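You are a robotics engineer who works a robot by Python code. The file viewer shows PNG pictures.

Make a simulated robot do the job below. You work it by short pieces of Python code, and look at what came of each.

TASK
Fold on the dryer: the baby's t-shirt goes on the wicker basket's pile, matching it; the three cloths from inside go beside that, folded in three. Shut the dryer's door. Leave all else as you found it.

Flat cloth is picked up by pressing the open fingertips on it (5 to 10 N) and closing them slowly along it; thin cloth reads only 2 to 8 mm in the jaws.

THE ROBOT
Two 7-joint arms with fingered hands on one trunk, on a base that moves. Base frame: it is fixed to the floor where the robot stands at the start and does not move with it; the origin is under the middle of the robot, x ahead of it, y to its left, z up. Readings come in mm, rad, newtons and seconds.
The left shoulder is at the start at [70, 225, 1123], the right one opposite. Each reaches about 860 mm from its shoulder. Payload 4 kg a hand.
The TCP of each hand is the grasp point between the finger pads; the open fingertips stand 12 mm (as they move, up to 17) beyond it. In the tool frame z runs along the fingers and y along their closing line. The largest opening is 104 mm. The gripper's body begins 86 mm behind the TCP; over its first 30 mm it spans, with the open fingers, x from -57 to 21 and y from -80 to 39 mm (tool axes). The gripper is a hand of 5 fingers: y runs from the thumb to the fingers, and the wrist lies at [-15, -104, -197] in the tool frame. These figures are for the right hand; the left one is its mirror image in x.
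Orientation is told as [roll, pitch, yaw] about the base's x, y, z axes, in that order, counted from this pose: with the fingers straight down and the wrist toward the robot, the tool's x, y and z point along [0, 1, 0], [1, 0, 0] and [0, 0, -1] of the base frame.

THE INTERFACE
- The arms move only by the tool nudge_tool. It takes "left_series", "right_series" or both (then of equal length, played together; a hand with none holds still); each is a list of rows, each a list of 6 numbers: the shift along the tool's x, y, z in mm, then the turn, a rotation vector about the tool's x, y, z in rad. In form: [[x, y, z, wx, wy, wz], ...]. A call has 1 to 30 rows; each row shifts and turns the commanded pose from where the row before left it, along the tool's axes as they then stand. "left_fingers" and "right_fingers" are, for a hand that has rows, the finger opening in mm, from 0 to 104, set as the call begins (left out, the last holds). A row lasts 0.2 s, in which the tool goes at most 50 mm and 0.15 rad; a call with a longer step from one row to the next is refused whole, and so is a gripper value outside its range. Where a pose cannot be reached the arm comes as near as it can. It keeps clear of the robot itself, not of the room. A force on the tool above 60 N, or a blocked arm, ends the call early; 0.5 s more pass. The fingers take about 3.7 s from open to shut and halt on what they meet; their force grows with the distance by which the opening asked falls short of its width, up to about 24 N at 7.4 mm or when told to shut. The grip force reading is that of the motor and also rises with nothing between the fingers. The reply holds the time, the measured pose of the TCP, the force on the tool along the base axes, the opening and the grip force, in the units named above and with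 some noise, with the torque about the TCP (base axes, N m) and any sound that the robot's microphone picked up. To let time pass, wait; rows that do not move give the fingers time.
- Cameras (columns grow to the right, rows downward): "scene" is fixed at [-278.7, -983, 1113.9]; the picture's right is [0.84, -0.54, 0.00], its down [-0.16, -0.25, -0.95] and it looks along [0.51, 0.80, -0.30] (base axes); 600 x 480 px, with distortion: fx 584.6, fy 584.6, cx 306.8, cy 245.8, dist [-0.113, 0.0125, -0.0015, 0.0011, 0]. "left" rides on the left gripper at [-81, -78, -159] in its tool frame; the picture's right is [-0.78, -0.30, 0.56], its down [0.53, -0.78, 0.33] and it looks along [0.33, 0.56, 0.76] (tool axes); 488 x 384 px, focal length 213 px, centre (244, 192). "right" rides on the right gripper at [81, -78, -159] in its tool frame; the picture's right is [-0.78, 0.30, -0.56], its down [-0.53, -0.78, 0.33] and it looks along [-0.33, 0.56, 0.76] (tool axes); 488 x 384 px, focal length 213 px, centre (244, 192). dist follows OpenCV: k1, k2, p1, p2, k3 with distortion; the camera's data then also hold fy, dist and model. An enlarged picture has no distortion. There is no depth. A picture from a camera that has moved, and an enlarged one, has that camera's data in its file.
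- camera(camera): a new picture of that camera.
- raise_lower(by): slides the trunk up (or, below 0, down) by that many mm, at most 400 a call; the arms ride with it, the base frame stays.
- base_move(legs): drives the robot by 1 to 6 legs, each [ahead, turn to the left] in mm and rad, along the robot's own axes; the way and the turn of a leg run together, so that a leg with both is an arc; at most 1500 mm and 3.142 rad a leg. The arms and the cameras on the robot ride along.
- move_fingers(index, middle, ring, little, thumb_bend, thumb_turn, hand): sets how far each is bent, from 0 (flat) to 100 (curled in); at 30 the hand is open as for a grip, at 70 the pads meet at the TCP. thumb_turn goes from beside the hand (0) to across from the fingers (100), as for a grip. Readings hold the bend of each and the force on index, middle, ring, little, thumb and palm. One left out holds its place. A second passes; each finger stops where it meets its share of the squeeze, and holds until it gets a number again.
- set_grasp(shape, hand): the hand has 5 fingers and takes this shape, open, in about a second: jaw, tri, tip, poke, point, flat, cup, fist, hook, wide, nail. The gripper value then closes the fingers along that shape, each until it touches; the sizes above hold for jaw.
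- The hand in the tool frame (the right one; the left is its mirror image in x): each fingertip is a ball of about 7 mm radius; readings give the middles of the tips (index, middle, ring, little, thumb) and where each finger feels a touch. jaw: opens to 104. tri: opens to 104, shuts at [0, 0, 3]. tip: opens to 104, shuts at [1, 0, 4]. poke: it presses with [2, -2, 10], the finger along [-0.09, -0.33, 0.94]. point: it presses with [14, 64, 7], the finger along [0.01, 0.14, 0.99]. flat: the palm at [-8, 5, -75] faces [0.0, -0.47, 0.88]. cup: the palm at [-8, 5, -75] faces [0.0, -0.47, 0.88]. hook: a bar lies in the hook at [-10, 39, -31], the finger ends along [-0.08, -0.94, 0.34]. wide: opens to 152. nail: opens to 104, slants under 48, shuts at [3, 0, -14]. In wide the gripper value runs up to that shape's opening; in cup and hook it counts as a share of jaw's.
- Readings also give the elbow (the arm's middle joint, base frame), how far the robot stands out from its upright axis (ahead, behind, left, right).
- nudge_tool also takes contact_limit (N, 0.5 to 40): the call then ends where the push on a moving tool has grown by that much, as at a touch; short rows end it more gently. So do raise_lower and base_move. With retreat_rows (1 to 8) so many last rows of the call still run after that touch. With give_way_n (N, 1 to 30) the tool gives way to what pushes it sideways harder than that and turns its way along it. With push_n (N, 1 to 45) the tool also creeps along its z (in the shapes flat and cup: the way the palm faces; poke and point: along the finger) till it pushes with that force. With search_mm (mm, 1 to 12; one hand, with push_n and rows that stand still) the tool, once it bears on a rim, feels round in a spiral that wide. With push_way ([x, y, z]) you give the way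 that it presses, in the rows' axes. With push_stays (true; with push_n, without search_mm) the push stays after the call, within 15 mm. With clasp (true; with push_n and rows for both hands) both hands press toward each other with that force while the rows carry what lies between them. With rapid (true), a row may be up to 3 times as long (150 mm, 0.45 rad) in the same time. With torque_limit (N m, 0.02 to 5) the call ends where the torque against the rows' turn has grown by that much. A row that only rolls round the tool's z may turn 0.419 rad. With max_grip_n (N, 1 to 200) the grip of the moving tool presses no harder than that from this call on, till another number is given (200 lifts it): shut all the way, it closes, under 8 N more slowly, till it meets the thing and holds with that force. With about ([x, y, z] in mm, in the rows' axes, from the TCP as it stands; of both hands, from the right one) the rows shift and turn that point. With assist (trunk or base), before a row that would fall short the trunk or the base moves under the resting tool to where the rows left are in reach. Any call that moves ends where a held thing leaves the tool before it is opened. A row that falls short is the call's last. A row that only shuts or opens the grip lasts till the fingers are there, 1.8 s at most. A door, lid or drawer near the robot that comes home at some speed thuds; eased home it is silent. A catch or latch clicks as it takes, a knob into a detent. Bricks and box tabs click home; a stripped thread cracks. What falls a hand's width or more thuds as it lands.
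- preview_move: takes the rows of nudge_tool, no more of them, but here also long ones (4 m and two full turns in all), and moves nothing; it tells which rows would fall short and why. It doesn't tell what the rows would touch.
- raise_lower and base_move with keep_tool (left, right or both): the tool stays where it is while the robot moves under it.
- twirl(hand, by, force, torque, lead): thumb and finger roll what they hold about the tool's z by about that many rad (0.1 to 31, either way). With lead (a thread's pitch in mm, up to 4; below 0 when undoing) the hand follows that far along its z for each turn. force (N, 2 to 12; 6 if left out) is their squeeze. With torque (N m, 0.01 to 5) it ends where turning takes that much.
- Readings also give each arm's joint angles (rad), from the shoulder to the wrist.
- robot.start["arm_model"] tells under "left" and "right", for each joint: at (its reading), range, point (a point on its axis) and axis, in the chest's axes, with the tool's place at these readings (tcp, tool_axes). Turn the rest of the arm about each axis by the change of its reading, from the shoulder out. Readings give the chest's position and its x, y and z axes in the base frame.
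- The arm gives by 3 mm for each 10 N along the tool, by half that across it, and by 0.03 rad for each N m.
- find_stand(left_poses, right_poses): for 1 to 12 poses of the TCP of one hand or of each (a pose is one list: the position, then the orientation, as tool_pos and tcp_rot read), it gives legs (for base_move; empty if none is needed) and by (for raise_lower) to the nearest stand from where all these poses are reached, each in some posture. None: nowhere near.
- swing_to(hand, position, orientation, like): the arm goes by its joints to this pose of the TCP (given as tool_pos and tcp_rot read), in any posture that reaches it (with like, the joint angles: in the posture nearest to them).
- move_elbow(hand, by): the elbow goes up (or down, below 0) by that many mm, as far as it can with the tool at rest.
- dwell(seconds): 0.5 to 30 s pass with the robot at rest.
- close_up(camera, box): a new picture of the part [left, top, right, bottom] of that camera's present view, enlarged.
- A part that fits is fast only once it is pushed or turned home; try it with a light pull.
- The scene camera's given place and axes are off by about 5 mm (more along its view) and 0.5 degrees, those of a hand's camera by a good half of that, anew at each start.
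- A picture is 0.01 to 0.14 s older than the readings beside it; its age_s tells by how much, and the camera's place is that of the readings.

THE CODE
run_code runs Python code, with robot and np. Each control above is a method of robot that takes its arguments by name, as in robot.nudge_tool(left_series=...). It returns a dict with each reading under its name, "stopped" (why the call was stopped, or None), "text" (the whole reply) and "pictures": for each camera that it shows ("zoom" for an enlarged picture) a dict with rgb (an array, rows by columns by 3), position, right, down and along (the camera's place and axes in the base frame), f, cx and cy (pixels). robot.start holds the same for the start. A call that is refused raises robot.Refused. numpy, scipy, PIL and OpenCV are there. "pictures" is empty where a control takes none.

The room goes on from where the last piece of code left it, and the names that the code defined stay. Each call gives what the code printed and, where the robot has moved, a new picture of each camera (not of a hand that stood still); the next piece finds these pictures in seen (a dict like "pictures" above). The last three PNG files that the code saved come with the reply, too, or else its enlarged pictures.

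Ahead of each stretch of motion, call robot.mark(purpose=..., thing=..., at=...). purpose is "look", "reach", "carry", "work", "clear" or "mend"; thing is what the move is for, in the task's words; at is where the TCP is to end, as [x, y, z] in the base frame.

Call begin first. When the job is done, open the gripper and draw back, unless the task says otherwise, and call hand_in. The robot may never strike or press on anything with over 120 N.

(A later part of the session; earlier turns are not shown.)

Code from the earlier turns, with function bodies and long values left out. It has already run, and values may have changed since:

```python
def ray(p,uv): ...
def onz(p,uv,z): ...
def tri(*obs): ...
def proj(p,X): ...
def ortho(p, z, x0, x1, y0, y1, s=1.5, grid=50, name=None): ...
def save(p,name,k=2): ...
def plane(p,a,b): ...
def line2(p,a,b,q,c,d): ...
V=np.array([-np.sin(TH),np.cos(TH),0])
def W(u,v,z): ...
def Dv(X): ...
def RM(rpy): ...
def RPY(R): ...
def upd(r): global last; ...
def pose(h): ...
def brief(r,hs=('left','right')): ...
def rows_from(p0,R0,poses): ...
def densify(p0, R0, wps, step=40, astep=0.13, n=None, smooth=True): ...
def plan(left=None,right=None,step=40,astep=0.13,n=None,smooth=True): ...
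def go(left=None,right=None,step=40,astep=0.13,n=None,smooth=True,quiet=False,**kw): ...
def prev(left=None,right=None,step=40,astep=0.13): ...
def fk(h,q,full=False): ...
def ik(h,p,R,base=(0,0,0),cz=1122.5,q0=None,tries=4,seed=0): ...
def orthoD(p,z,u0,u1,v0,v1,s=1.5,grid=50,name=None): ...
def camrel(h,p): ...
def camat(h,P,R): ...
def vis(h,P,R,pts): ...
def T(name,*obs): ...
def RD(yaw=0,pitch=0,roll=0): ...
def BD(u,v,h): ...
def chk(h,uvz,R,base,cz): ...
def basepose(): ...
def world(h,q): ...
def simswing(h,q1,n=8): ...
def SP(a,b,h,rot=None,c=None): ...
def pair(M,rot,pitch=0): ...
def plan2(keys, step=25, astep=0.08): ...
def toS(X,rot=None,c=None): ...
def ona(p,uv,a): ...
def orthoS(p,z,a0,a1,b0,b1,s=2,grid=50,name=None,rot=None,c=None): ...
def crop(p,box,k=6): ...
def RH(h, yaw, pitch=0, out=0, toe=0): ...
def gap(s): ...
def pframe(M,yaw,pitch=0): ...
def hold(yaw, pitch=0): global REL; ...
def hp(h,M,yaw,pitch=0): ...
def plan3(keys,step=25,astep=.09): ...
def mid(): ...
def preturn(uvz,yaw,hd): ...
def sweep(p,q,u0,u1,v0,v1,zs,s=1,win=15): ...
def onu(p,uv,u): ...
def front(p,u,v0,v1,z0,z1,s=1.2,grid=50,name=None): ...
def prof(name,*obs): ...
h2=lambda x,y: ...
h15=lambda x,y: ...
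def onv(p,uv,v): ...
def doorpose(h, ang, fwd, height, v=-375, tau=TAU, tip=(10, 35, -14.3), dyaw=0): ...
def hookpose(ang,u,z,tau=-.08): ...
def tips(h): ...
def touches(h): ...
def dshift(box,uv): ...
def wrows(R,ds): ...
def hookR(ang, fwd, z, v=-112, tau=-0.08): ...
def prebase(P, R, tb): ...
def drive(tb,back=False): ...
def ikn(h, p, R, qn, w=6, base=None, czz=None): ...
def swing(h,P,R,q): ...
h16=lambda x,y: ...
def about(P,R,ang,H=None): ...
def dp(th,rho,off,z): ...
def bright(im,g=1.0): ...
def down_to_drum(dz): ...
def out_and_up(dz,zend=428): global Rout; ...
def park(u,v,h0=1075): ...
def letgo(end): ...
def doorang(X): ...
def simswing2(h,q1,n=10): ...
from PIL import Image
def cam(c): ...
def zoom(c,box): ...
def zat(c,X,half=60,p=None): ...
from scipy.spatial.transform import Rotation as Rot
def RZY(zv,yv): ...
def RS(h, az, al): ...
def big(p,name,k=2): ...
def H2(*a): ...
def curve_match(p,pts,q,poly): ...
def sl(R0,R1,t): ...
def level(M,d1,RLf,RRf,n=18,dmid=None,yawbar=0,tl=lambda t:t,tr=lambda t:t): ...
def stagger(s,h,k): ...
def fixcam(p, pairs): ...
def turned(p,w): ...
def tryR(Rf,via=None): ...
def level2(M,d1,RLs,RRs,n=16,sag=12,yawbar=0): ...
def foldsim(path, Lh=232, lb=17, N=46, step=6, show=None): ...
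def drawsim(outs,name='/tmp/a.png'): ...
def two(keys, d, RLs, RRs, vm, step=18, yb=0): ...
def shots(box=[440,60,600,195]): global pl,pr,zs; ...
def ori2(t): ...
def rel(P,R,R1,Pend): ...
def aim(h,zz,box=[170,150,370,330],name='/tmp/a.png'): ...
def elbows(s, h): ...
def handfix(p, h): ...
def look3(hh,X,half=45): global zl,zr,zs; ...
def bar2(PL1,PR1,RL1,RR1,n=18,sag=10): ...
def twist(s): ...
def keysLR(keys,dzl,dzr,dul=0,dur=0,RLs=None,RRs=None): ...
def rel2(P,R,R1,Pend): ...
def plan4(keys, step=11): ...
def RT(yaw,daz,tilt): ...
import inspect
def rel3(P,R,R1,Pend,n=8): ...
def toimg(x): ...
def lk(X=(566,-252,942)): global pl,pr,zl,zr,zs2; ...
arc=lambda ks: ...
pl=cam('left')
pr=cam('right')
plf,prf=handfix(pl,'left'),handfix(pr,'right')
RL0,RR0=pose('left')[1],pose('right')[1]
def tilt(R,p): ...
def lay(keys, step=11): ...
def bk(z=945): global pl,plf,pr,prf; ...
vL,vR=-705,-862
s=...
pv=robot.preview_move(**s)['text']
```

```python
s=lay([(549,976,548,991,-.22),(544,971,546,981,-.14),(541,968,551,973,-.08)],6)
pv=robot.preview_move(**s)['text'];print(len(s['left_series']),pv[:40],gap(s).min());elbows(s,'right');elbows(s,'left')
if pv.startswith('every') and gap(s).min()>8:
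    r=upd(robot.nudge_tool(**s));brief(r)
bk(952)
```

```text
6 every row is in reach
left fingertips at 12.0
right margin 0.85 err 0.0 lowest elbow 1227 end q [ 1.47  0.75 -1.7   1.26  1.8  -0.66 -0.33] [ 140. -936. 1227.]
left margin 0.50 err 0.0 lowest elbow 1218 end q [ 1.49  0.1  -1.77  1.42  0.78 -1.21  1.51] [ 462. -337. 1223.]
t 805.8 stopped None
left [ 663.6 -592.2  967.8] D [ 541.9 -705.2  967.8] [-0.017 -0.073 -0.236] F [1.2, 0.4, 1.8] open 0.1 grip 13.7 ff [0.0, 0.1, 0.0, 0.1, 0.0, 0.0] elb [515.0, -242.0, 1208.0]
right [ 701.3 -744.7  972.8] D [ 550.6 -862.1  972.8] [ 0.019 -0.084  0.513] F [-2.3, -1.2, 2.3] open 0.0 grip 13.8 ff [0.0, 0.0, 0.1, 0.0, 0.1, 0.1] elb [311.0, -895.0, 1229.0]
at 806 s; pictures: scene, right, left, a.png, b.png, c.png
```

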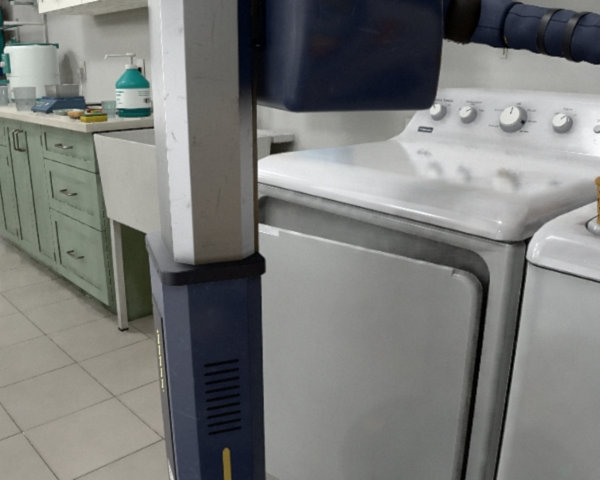

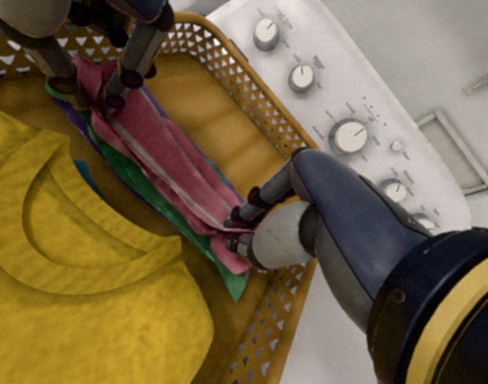

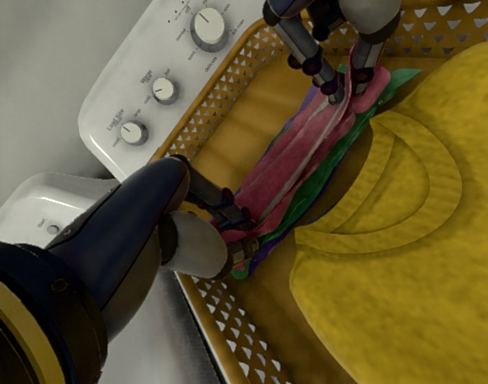

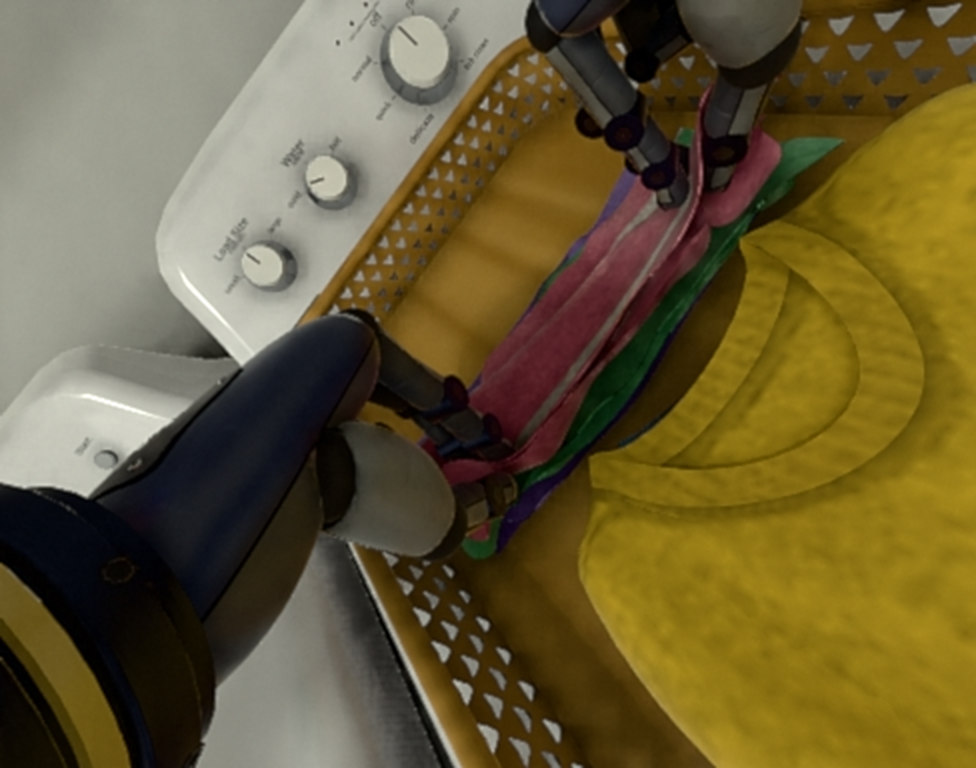

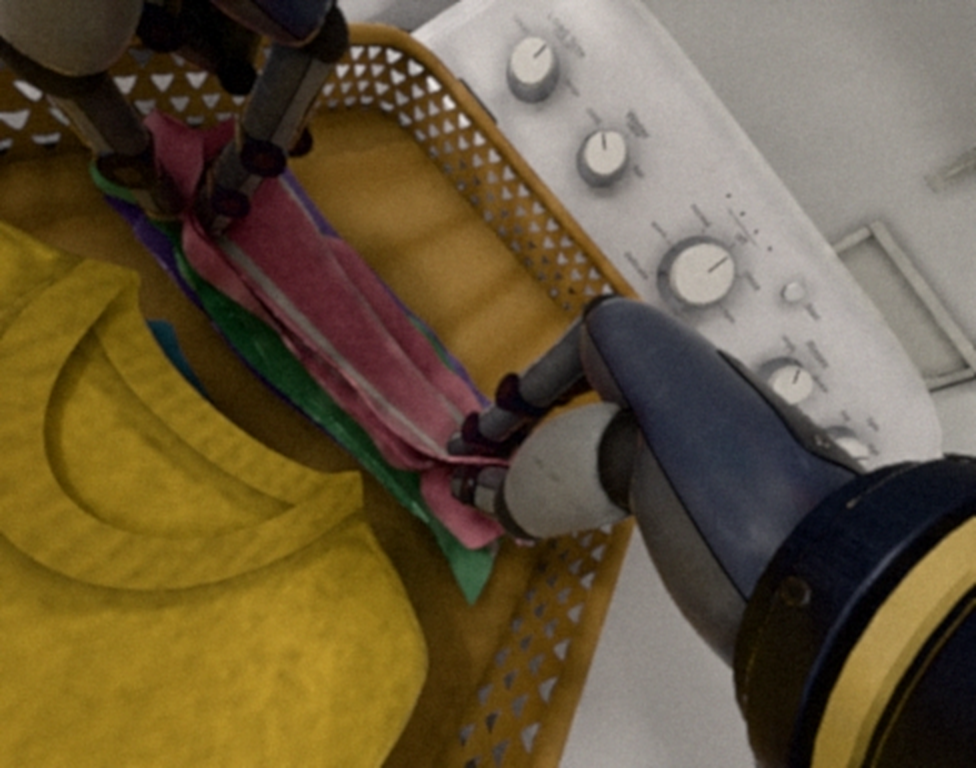

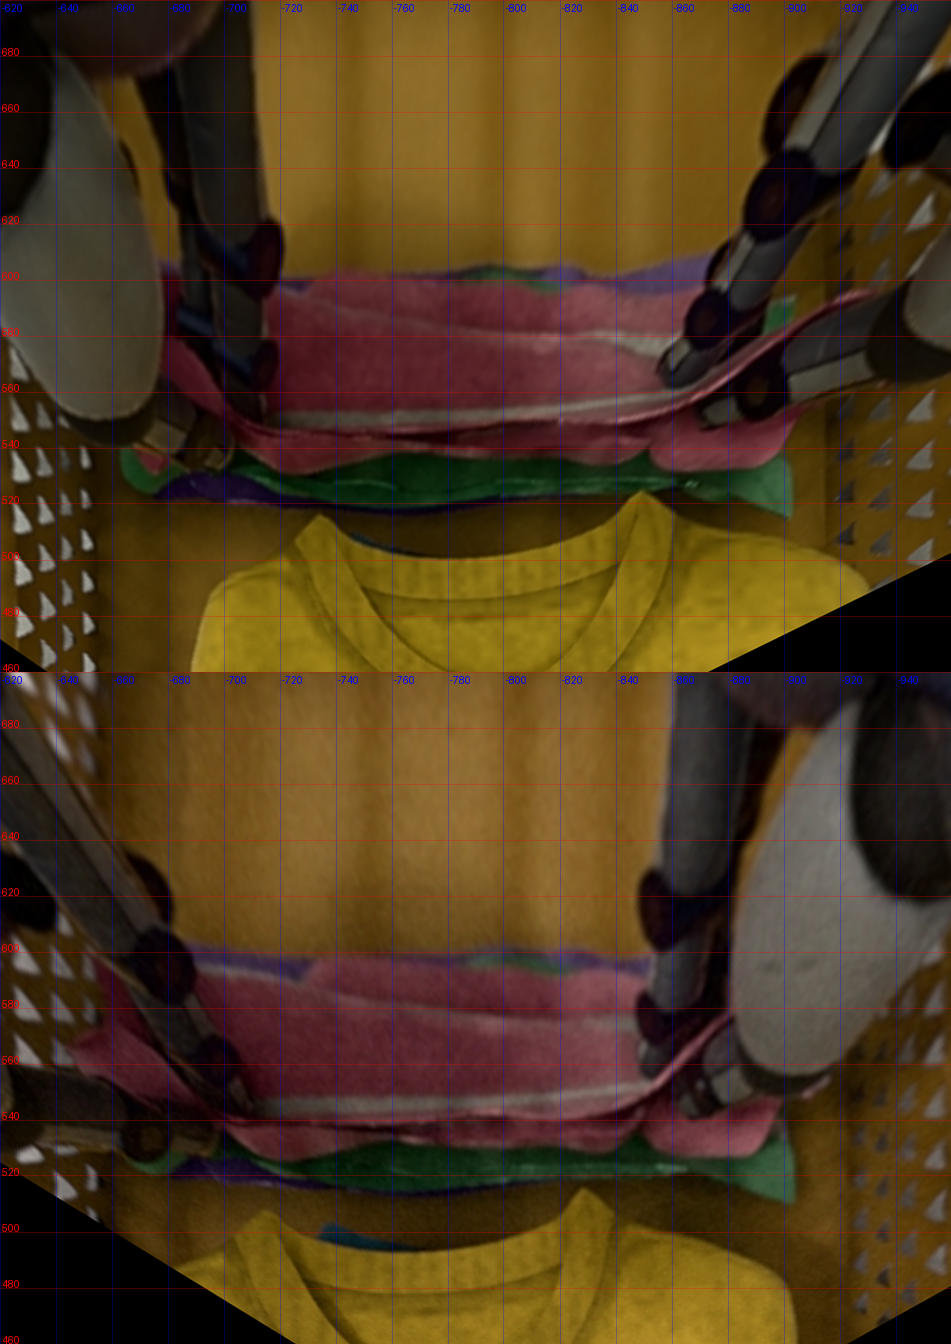

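```python
s=lay([(544,967,558,972,-.08),(546,965,565,969,-.08)],5)
r=upd(robot.nudge_tool(**s))
ds=[W(*d) for d in[(1,0,-1),(1.5,0,0),(1,0,.5),(0,0,2),(-1,0,5),(-2,0,10),(-1,0,18),(0,0,25),(0,0,25),(0,0,20)]]
s={h+'_series':wrows(pose(h)[1],ds) for h in('left','right')}
pv=robot.preview_move(**s)['text'];print(pv[:40])
if pv.startswith('every'):
    robot.mark(purpose='clear',thing='pink cloth',at=list(map(float,pose('right')[0]+sum(ds))))
    r=upd(robot.nudge_tool(**s,left_fingers=30,right_fingers=30));brief(r)
bk(955)
```

```text
every row is in reach
left fingertips at
t 809.7 stopped None
left [ 666.2 -591.2 1069.4] D [ 544.7 -704.7 1069.4] [-0.017 -0.073 -0.236] F [0.6, 1.6, -1.3] open 30.3 grip 0.0 ff [0.0, 0.0, 0.1, 0.0, 0.1, 0.0] elb [518.0, -237.0, 1264.0]
right [ 715.1 -742.  1072.9] D [ 564.7 -862.  1072.9] [ 0.016 -0.075  0.513] F [-0.4, -0.7, 0.9] open 30.4 grip 0.0 ff [0.0, 0.1, 0.0, 0.0, 0.1, 0.1] elb [318.0, -890.0, 1275.0]
at 810 s; pictures: scene, right, left, a.png, b.png, c.png
```

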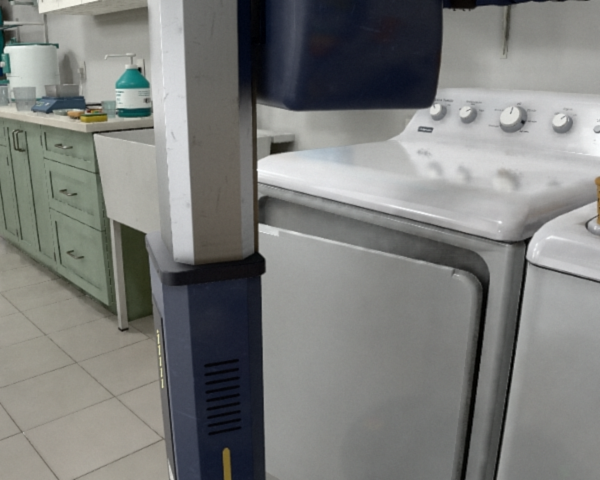

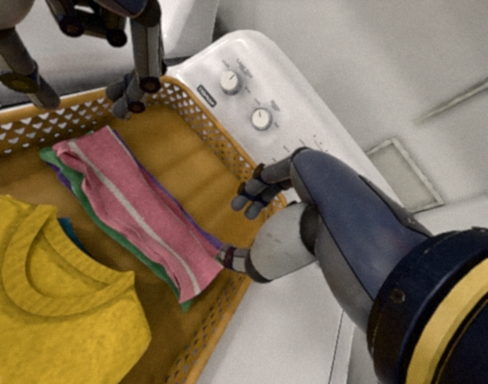

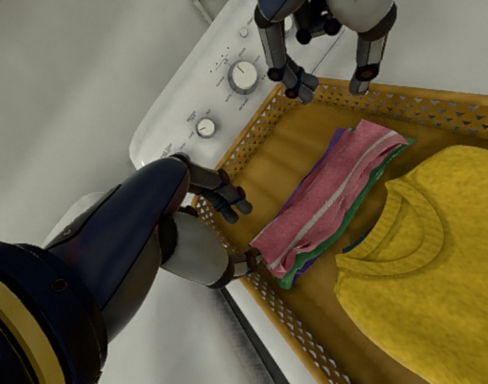

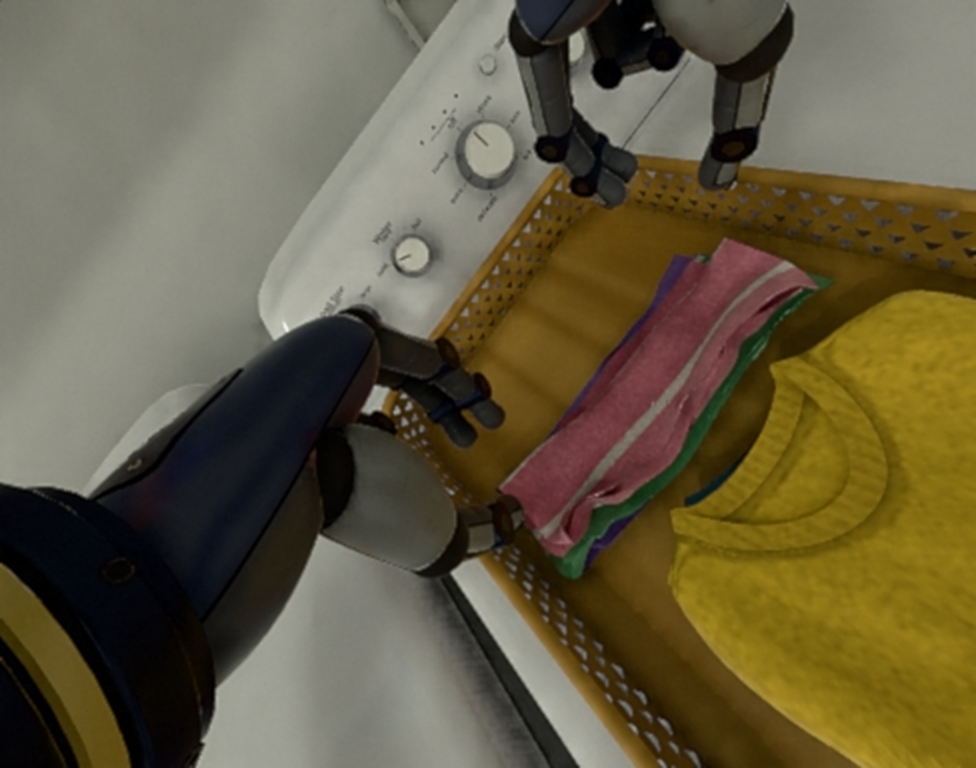

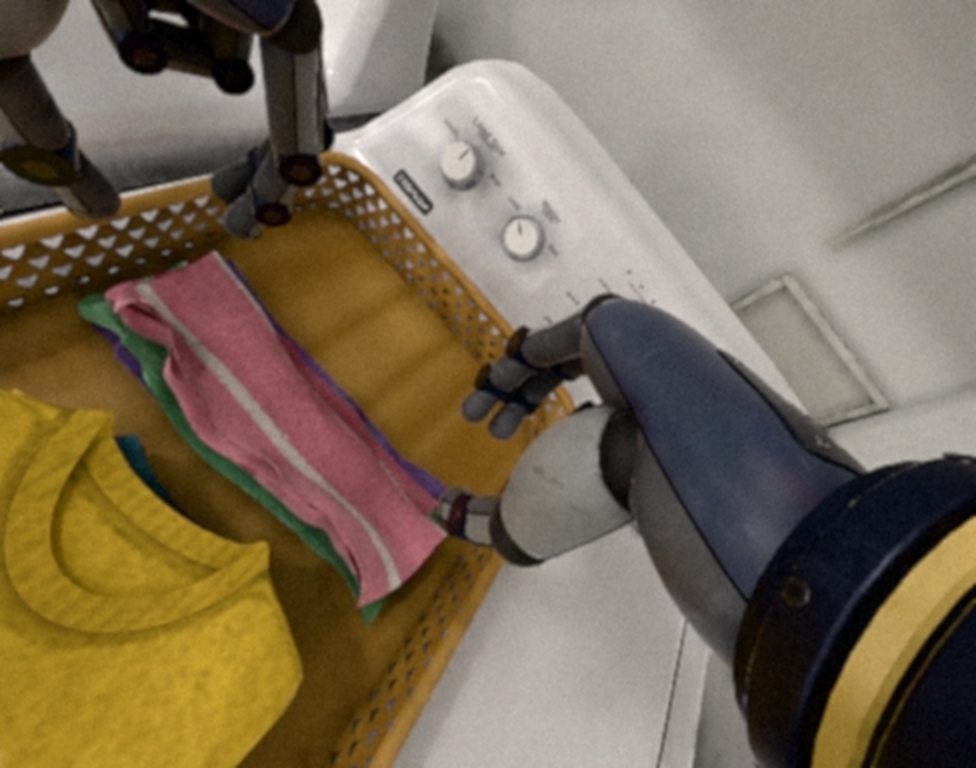

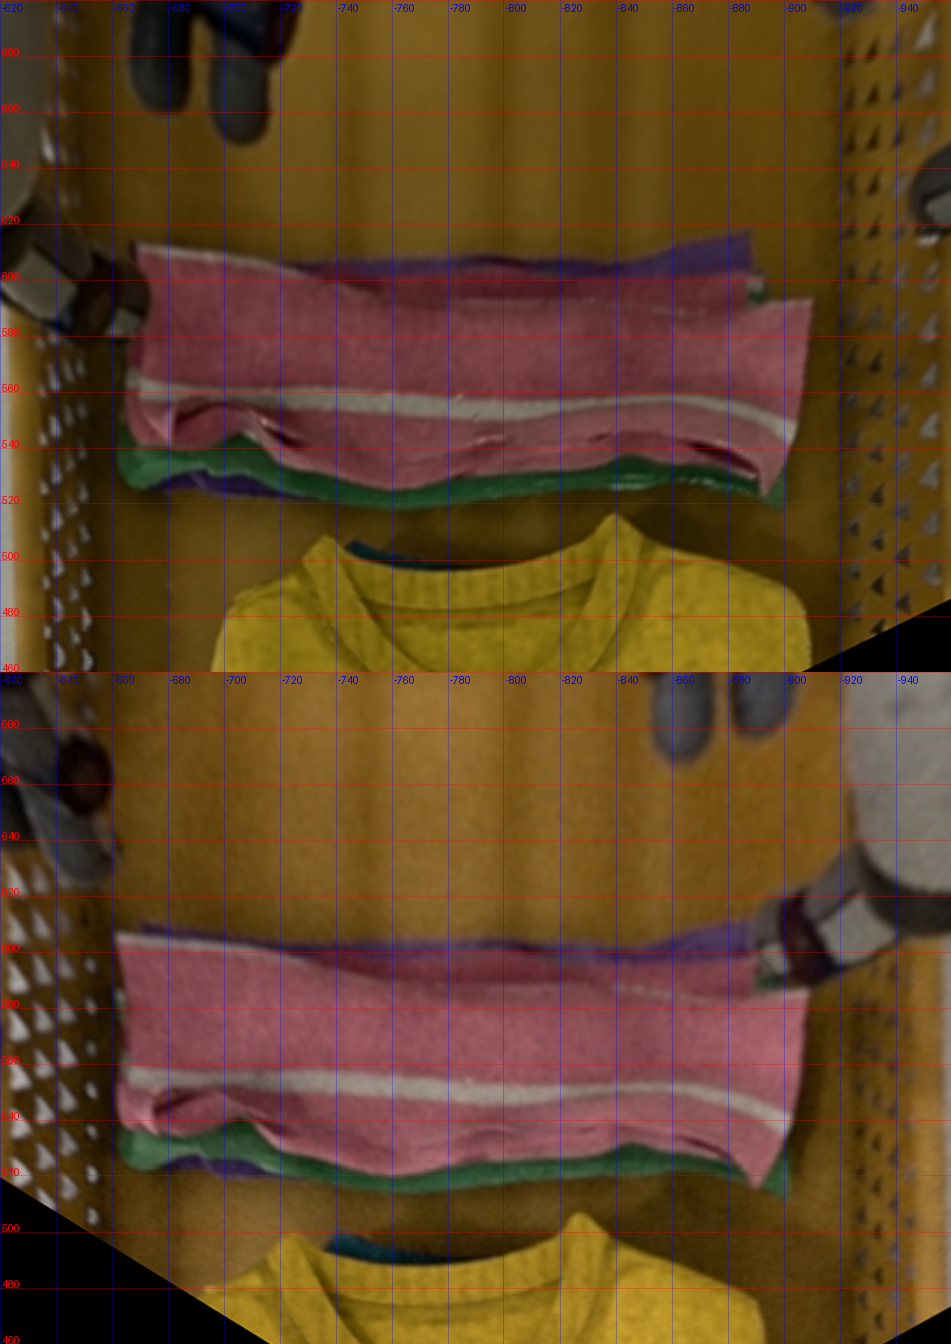

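```python
def br(p,g=1.5): return {'rgb':np.clip(p['rgb'].astype(float)*g,0,255).astype(np.uint8)}
z1=handfix(zat('right',W(560,-710,958),45,pr),'right');big(br(z1),'/tmp/a.png')
z2=handfix(zat('left',W(560,-860,958),45,pl),'left');big(br(z2,1.7),'/tmp/b.png')
z3=handfix(zat('left',W(560,-710,958),45,pl),'left');big(br(z3,1.7),'/tmp/c.png')
```

```text
at 810 s; pictures: a.png, b.png, c.png
```

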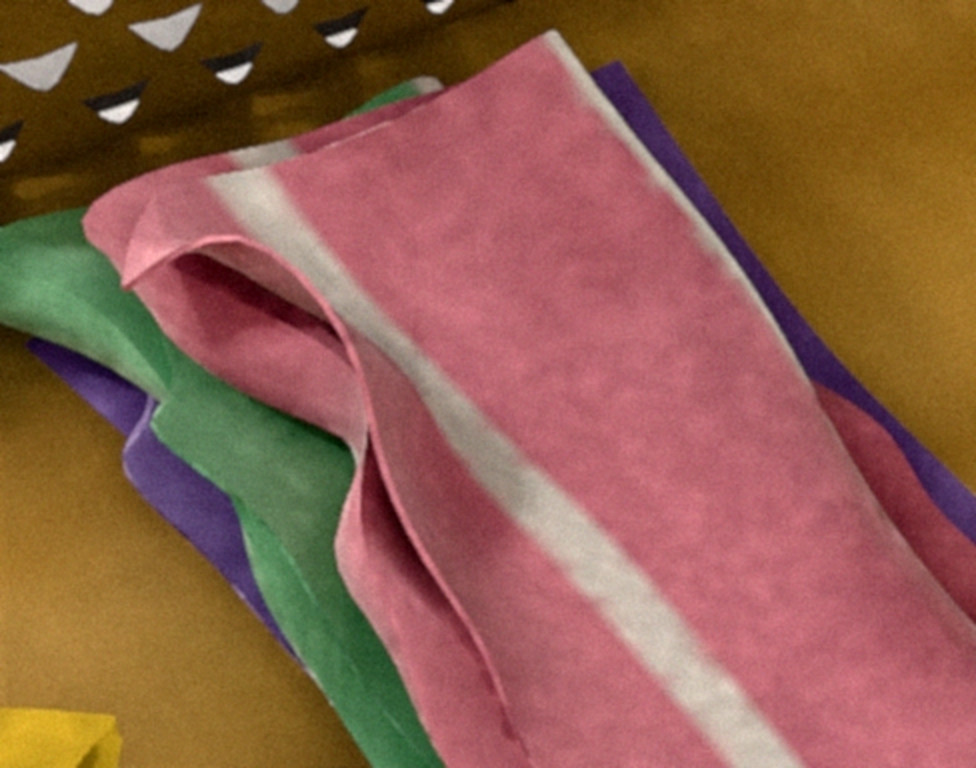

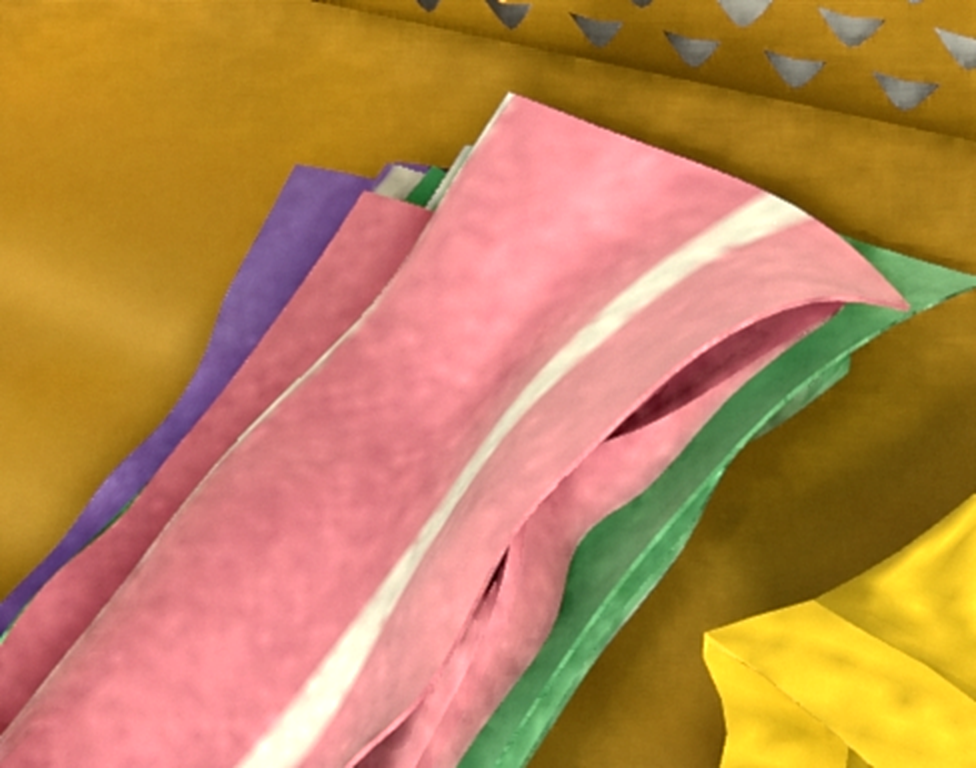

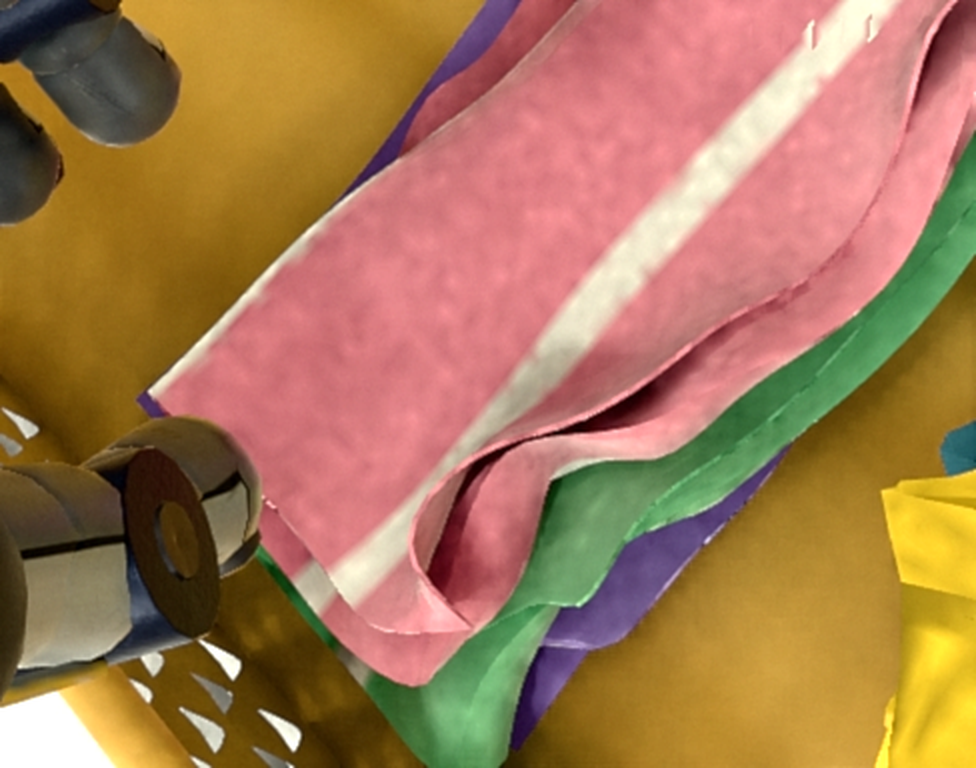

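```python
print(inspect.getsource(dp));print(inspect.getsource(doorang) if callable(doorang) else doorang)
print({k:v for k,v in r.items() if k not in('pictures','text') and ('stand' in k or 'chest' in k or 'base' in k or 'out' in k)})
for th in(.157,0): print([Dv(dp(th,rho,0,780)).round() for rho in(300,500,540,580)])
big(br(cam('left'),1.3),'/tmp/a.png')
sc=zoom('scene',[240,200,560,456]);big(sc,'/tmp/b.png',2)
```

```text
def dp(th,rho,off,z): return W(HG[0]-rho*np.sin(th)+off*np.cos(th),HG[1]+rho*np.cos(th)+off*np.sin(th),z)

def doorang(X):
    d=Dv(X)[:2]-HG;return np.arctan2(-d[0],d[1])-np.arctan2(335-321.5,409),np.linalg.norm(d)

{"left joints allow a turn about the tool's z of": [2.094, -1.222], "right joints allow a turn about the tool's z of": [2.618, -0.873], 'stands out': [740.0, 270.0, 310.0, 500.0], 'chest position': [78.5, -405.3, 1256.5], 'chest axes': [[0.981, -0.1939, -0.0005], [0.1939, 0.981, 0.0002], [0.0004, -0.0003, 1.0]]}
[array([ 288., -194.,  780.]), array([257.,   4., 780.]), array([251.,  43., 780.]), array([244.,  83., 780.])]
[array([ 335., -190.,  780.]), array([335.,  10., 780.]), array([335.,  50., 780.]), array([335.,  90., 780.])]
at 810 s; pictures: a.png, b.png
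```

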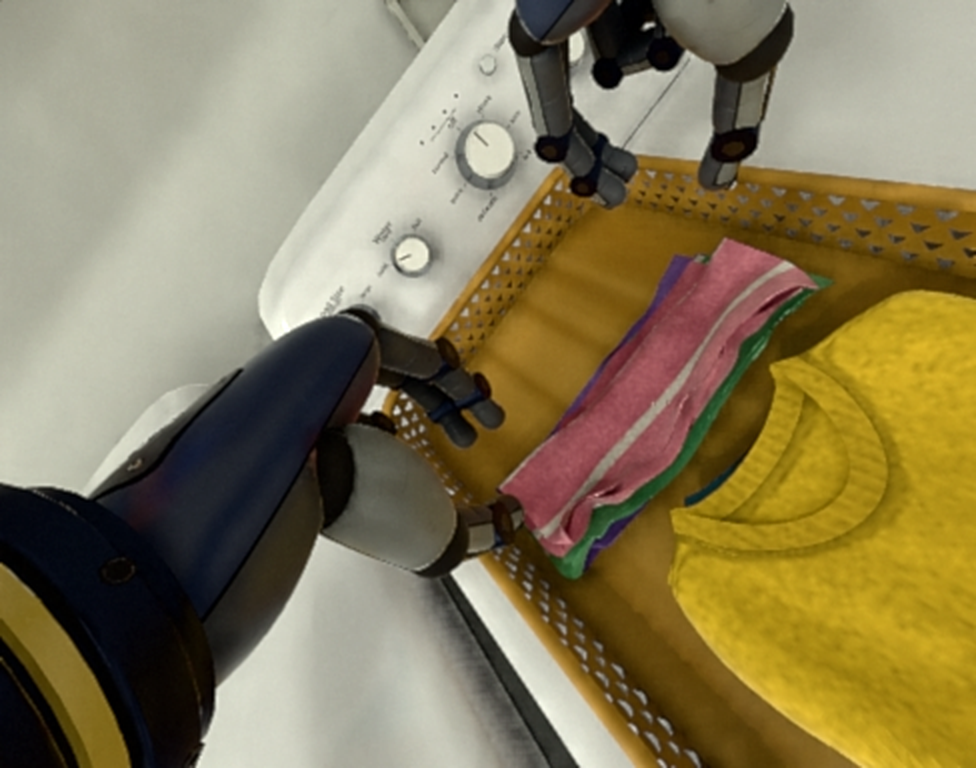

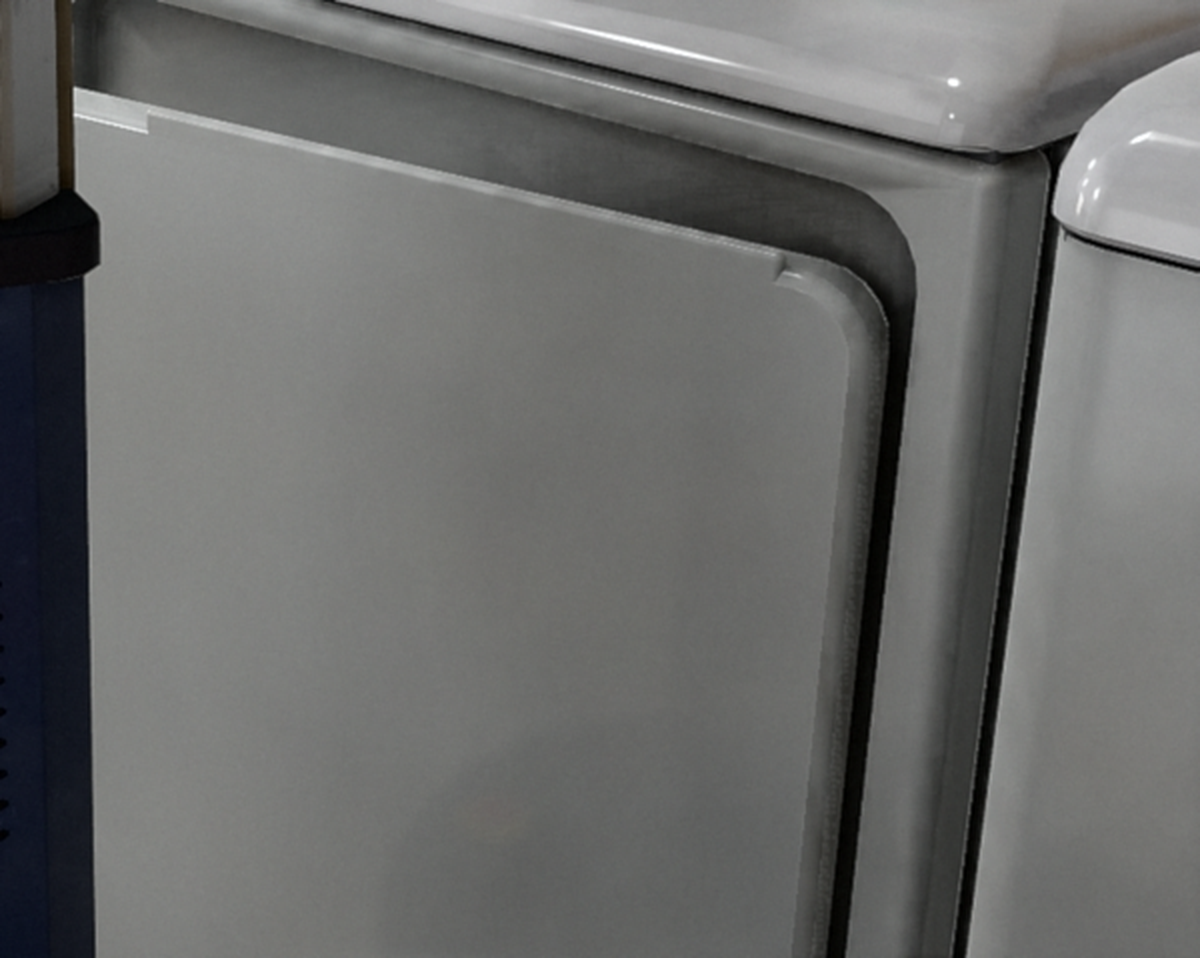

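```python
robot.mark(purpose='reach',thing="dryer's door",at=list(map(float,W(170,40,775))))
r=upd(robot.base_move(legs=[[0,.55-float(basepose()[2])]]));brief(r);print(basepose())
(PL,RL),(PR,RR)=pose('left'),pose('right')
RDo=RH('left',.12,-.45,0)
RRest=RH('right',.75,-.1,.05)
L=[(W(420,-60,1065),RH('left',.35,-.1,0)),(W(260,20,1020),RH('left',.3,-.2,0)),(W(170,42,920),RH('left',.2,-.35,0)),(W(168,42,850),RDo)]
Rr=[(PR+(W(470,-380,1110)-PR)*t,sl(RR,RRest,t)) for t in(.25,.5,.75,1)]
s=plan(L,Rr,step=36,astep=.1)
pv=robot.preview_move(**s)['text'];print(len(s['left_series']),pv[:200],gap(s).min());elbows(s,'right');elbows(s,'left')
```

```text
t 812.9 stopped None
left [ 582.9  -50.9 1069.7] D [ 563.3 -158.4 1069.7] [-0.019 -0.072  0.682] F [-2.3, 2.8, 1.4] open 30.3 grip 0.1 ff [0.0, 0.0, 0.1, 0.1, 0.0, 0.0] elb [212.0, 47.0, 1264.0]
right [ 732.8 -103.9 1073.3] D [ 700.7 -238.3 1073.3] [ 0.016 -0.077  1.431] F [0.8, -1.6, 2.1] open 30.4 grip 0.1 ff [0.1, 0.0, 0.1, 0.1, 0.0, 0.0] elb [609.0, -509.0, 1274.0]
[  -1.424 -412.018    0.532]
16 every row is in reach
left fingertips at the last pose, as now bent (base frame): [[181.0, 71.0, 856.0], [175.0, 88.0, 856.0], [121.0, 87.0, 896.0], [114.0, 96.0, 902.0], [139.0, 67.0, 837.0]]
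right f 43.0
right margin 0.06 err 8.9 lowest elbow 1276 end q [ 1.83  1.31 -1.68  2.45  1.14 -1.15  1.05] [ 420. -789. 1282.]
left margin 0.06 err 1.7 lowest elbow 1226 end q [ 1.18  1.47 -2.29  2.1  -1.26 -0.62  2.4 ] [-186.  119. 1226.]
at 813 s; pictures: scene, right, left
```

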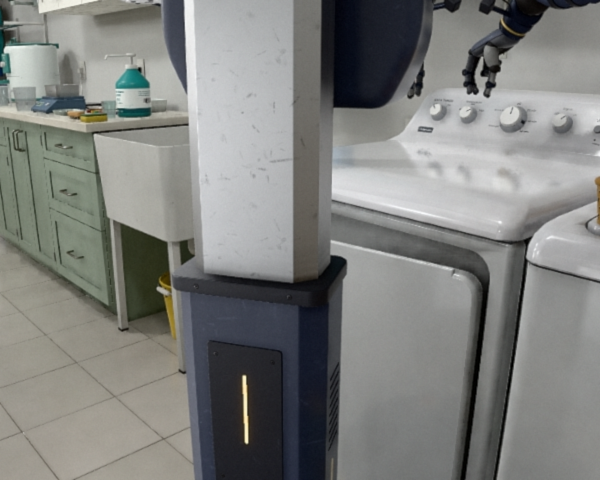

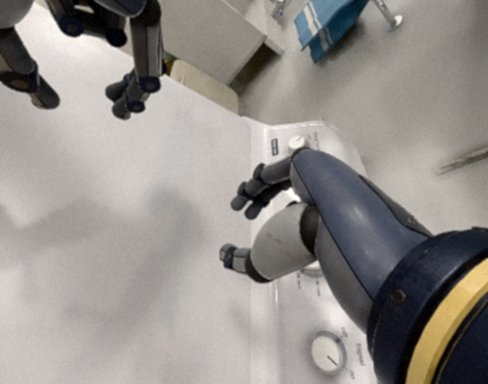

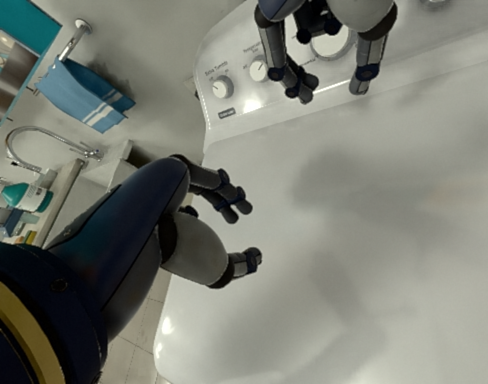

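```python
RDo=RH('left',.2,-.4,0)
RRest=RH('right',.9,-.15,.05)
L=[(W(430,-10,1060),RH('left',.55,-.05,0)),(W(280,95,1005),RH('left',.6,-.1,0)),(W(190,100,905),RH('left',.45,-.25,0)),(W(168,55,810),RDo)]
Rr=[(PR+(W(560,-310,1070)-PR)*t,sl(RR,RRest,t)) for t in(.25,.5,.75,1)]
s=plan(L,Rr,step=38,astep=.1)
pv=robot.preview_move(**s)['text'];print(len(s['left_series']),pv[:40],gap(s).min());er=elbows(s,'right');el=elbows(s,'left')
if pv.startswith('every') and er[0]>.12 and el[0]>.12:
    r=upd(robot.nudge_tool(**s,left_fingers=0));brief(r)
    pl=cam('left');big(pl,'/tmp/a.png')
```

```text
17 every row is in reach
left fingertips at 41.0
right margin 0.41 err 0.0 lowest elbow 1275 end q [ 1.71  1.12 -1.76  2.1   1.06 -0.84  0.85] [ 458. -736. 1276.]
left margin 0.24 err 0.1 lowest elbow 1205 end q [ 1.09  1.36 -2.27  2.   -1.14 -0.71  2.39] [-157.  128. 1205.]
t 817.4 stopped None
left [154.5  84.8 810.1] D [167.6  54.6 810.1] [ 0.003 -0.398  0.389] F [-2.4, -0.2, 2.9] open 0.0 grip 3.2 ff [0.0, 0.0, 0.0, 0.0, 0.0, 0.1] elb [-190.0, 87.0, 1200.0]
right [ 608.3 -200.8 1068.7] D [ 560.4 -310.4 1068.7] [ 0.051 -0.15   1.087] F [2.4, 0.2, 0.7] open 30.4 grip 0.2 ff [0.0, 0.0, 0.0, 0.0, 0.1, 0.1] elb [590.0, -638.0, 1285.0]
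at 817 s; pictures: scene, right, left, a.png
```

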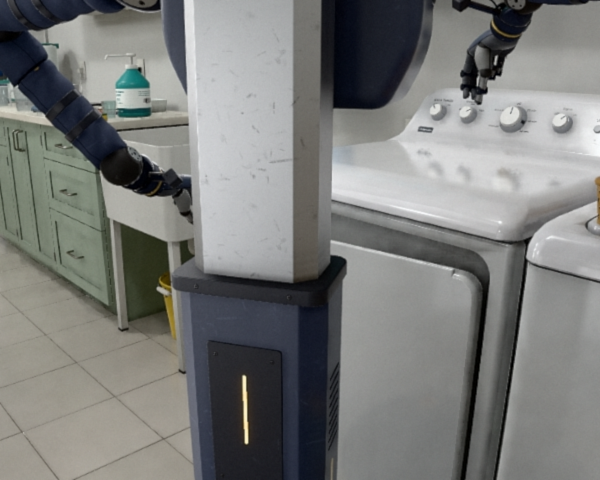

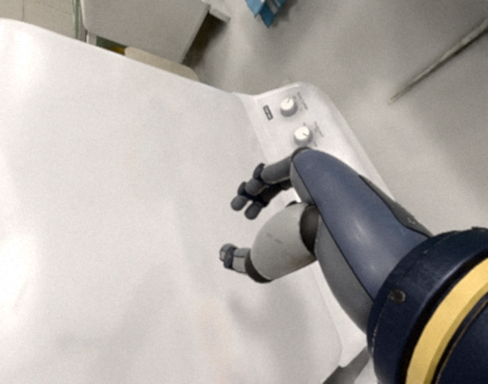

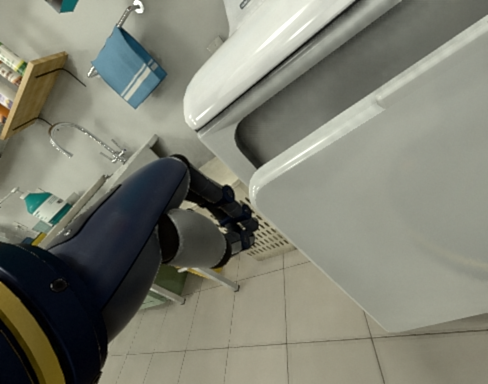

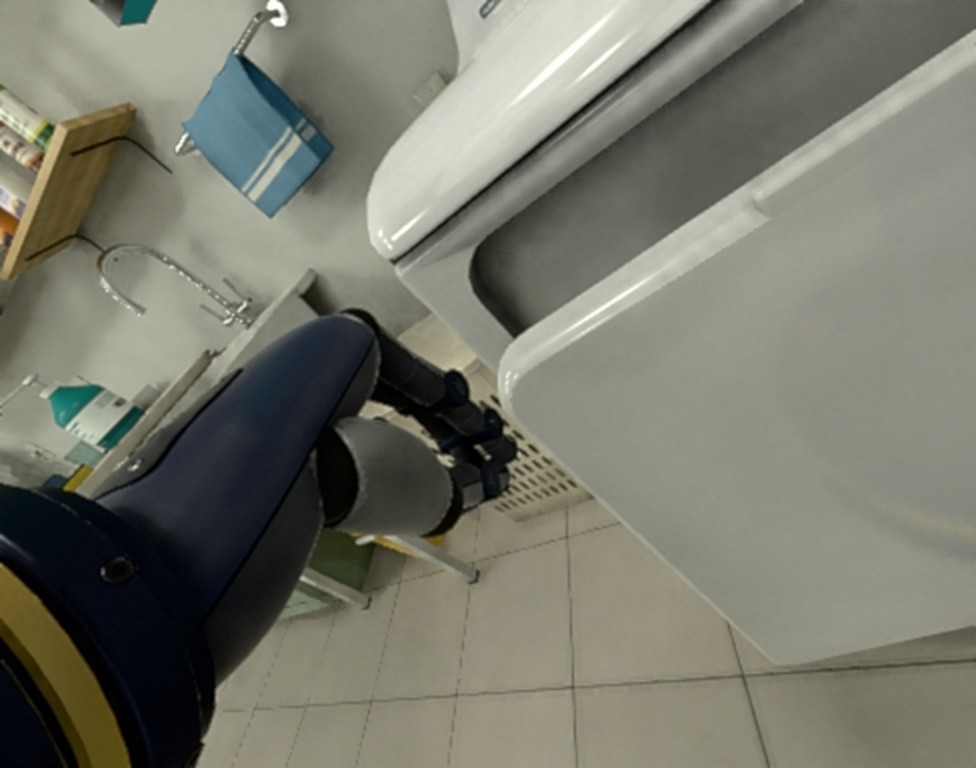

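```python
p=handfix(pl,'left')
for nm,px,z in[('top outer',(600,322),803),('top outer notch',(765,212),803),('top inner',(600,285),808),('bottom corner',(775,662),215),('bottom edge',(975,625),215)]:
    print(nm,Dv(onz(p,H2(*px),z)).round())
for px in[(510,405),(600,500),(700,590)]: print(Dv(onu(p,H2(*px),225)).round())
print(tips('left'))
```

```text
top outer [237.  -5. 803.]
top outer notch [252. -87. 803.]
top inner [261. -10. 808.]
bottom corner [241.  75. 215.]
bottom edge [ 261. -127.  215.]
[225.  62. 789.]
[225.  67. 676.]
[225.  64. 501.]
[[174.2  46.5 807.3]
 [171.   64.3 809.2]
 [133.8  72.6 863.4]
 [129.   82.9 869.3]
 [164.2  54.  804.5]]
at 817 s; pictures: none, as the robot has not moved
```

```python
r=upd(robot.set_grasp(shape='fist',hand='left'))
RDo=RH('left',.08,-.4,0)
s=plan([(W(172,30,770),sl(pose('left')[1],RDo,.6)),(W(195,10,742),RDo)],None,step=20)
pv=robot.preview_move(**s)['text'];print(pv[:40])
s2=dict(left_series=s['left_series']+wrows(RDo,[W(12,.8,0)]*10));pv2=robot.preview_move(**s2)['text'];print(pv2[:40]);elbows(s2,'left')
if pv2.startswith('every'):
    robot.mark(purpose='reach',thing="dryer's door",at=list(map(float,W(195,10,742))))
    r=upd(robot.nudge_tool(**s));brief(r,['left'])
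    robot.mark(purpose='work',thing="dryer's door (shut)",at=list(map(float,W(305,17,742))))
    r=upd(robot.nudge_tool(left_series=wrows(pose('left')[1],[W(5,.33,0)]*22),contact_limit=14));brief(r,['left']);print(r['text'][:400])
    pl=cam('left');big(pl,'/tmp/a.png')
```

```text
every row is in reach
left fingertips at
every row is in reach
left fingertips at
left margin 0.52 err 0.0 lowest elbow 1108 end q [ 0.83  0.93 -1.85  1.63 -0.95 -0.54  2.22] [ -51.  113. 1108.]
t 820.5 stopped None
left [191.2  45.9 742.1] D [196.4   9.6 742.1] [-0.005 -0.403  0.265] F [-0.5, 0.0, 1.9] open 0.0 grip 0.1 ff [0.0, 0.0, 0.1, 0.1, 0.0, 0.0] elb [-135.0, 97.0, 1140.0]
t 825.4 stopped None
left [295.6  71.6 741.4] D [303.8  15.4 741.4] [-0.004 -0.405  0.26 ] F [-6.9, -1.4, 2.5] open 0.0 grip 0.0 ff [0.0, 0.1, 0.0, 0.0, 5.1, 0.1] elb [-65.0, 107.0, 1119.0]
heard click
time: 825.4
left_tool_pos: [295.6, 71.6, 741.4]
left_tcp_rot: [-0.004, -0.405, 0.26]
left_wrist_force: [-6.9, -1.4, 2.5]
left_moment: [-0.02, -0.17, -0.24]
left_opening: 0.0
left_grip_force: 0.0
left_shape: fist
left_bend: [100.0, 100.0, 100.0, 100.0, 85.0, 85.0]
left_finger forces: [0.0, 0.1, 0.0, 0.0, 5.1, 0.1]
left_fingertips: [[-4.8, -5.4, -58.0], [10.8, -6.4, -58.1], [24.4, -9.8, -62.0], [37.
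at 825 s; pictures: scene, left, a.png
```

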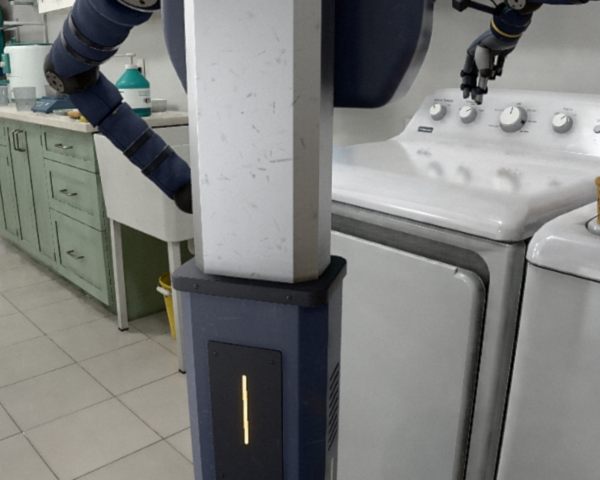

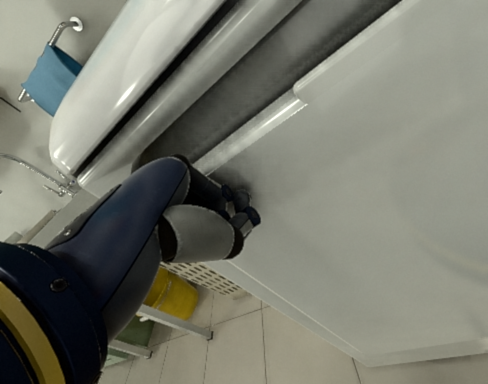

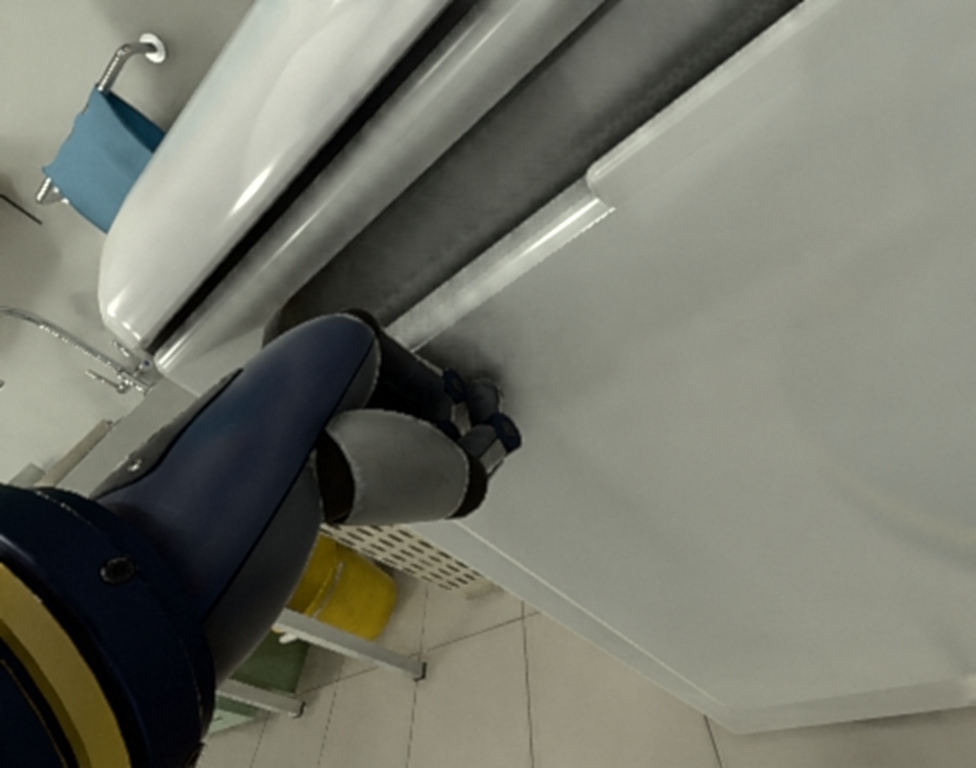

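```python
p=handfix(pl,'left')
print('notch',Dv(onz(p,H2(612,208),803)).round(),'bottom corner',Dv(onz(p,H2(722,705),215)).round())
r=upd(robot.nudge_tool(left_series=wrows(pose('left')[1],[W(1.5,0,0)]*8),contact_limit=12));brief(r,['left'])
sc=zoom('scene',[320,200,560,392]);big(sc,'/tmp/b.png',2)
st=robot.start['pictures']['scene'];big({'rgb':st['rgb']},'/tmp/c.png',2)
```

```text
notch [308. -82. 803.] bottom corner [335.  86. 215.]
t 827.4 stopped stopped in row 7 (left hand): the force on the tool changed by as much as was asked; the commanded pose now lies on the row's line, as far along as the tool got
left [296.7  71.4 740.8] D [304.8  15.  740.8] [-0.007 -0.408  0.257] F [-8.3, -0.5, 1.3] open 0.0 grip 0.0 ff [0.0, 0.0, 0.0, 0.1, 7.2, 0.1] elb [-65.0, 106.0, 1117.0]
at 827 s; pictures: scene, b.png, c.png
```

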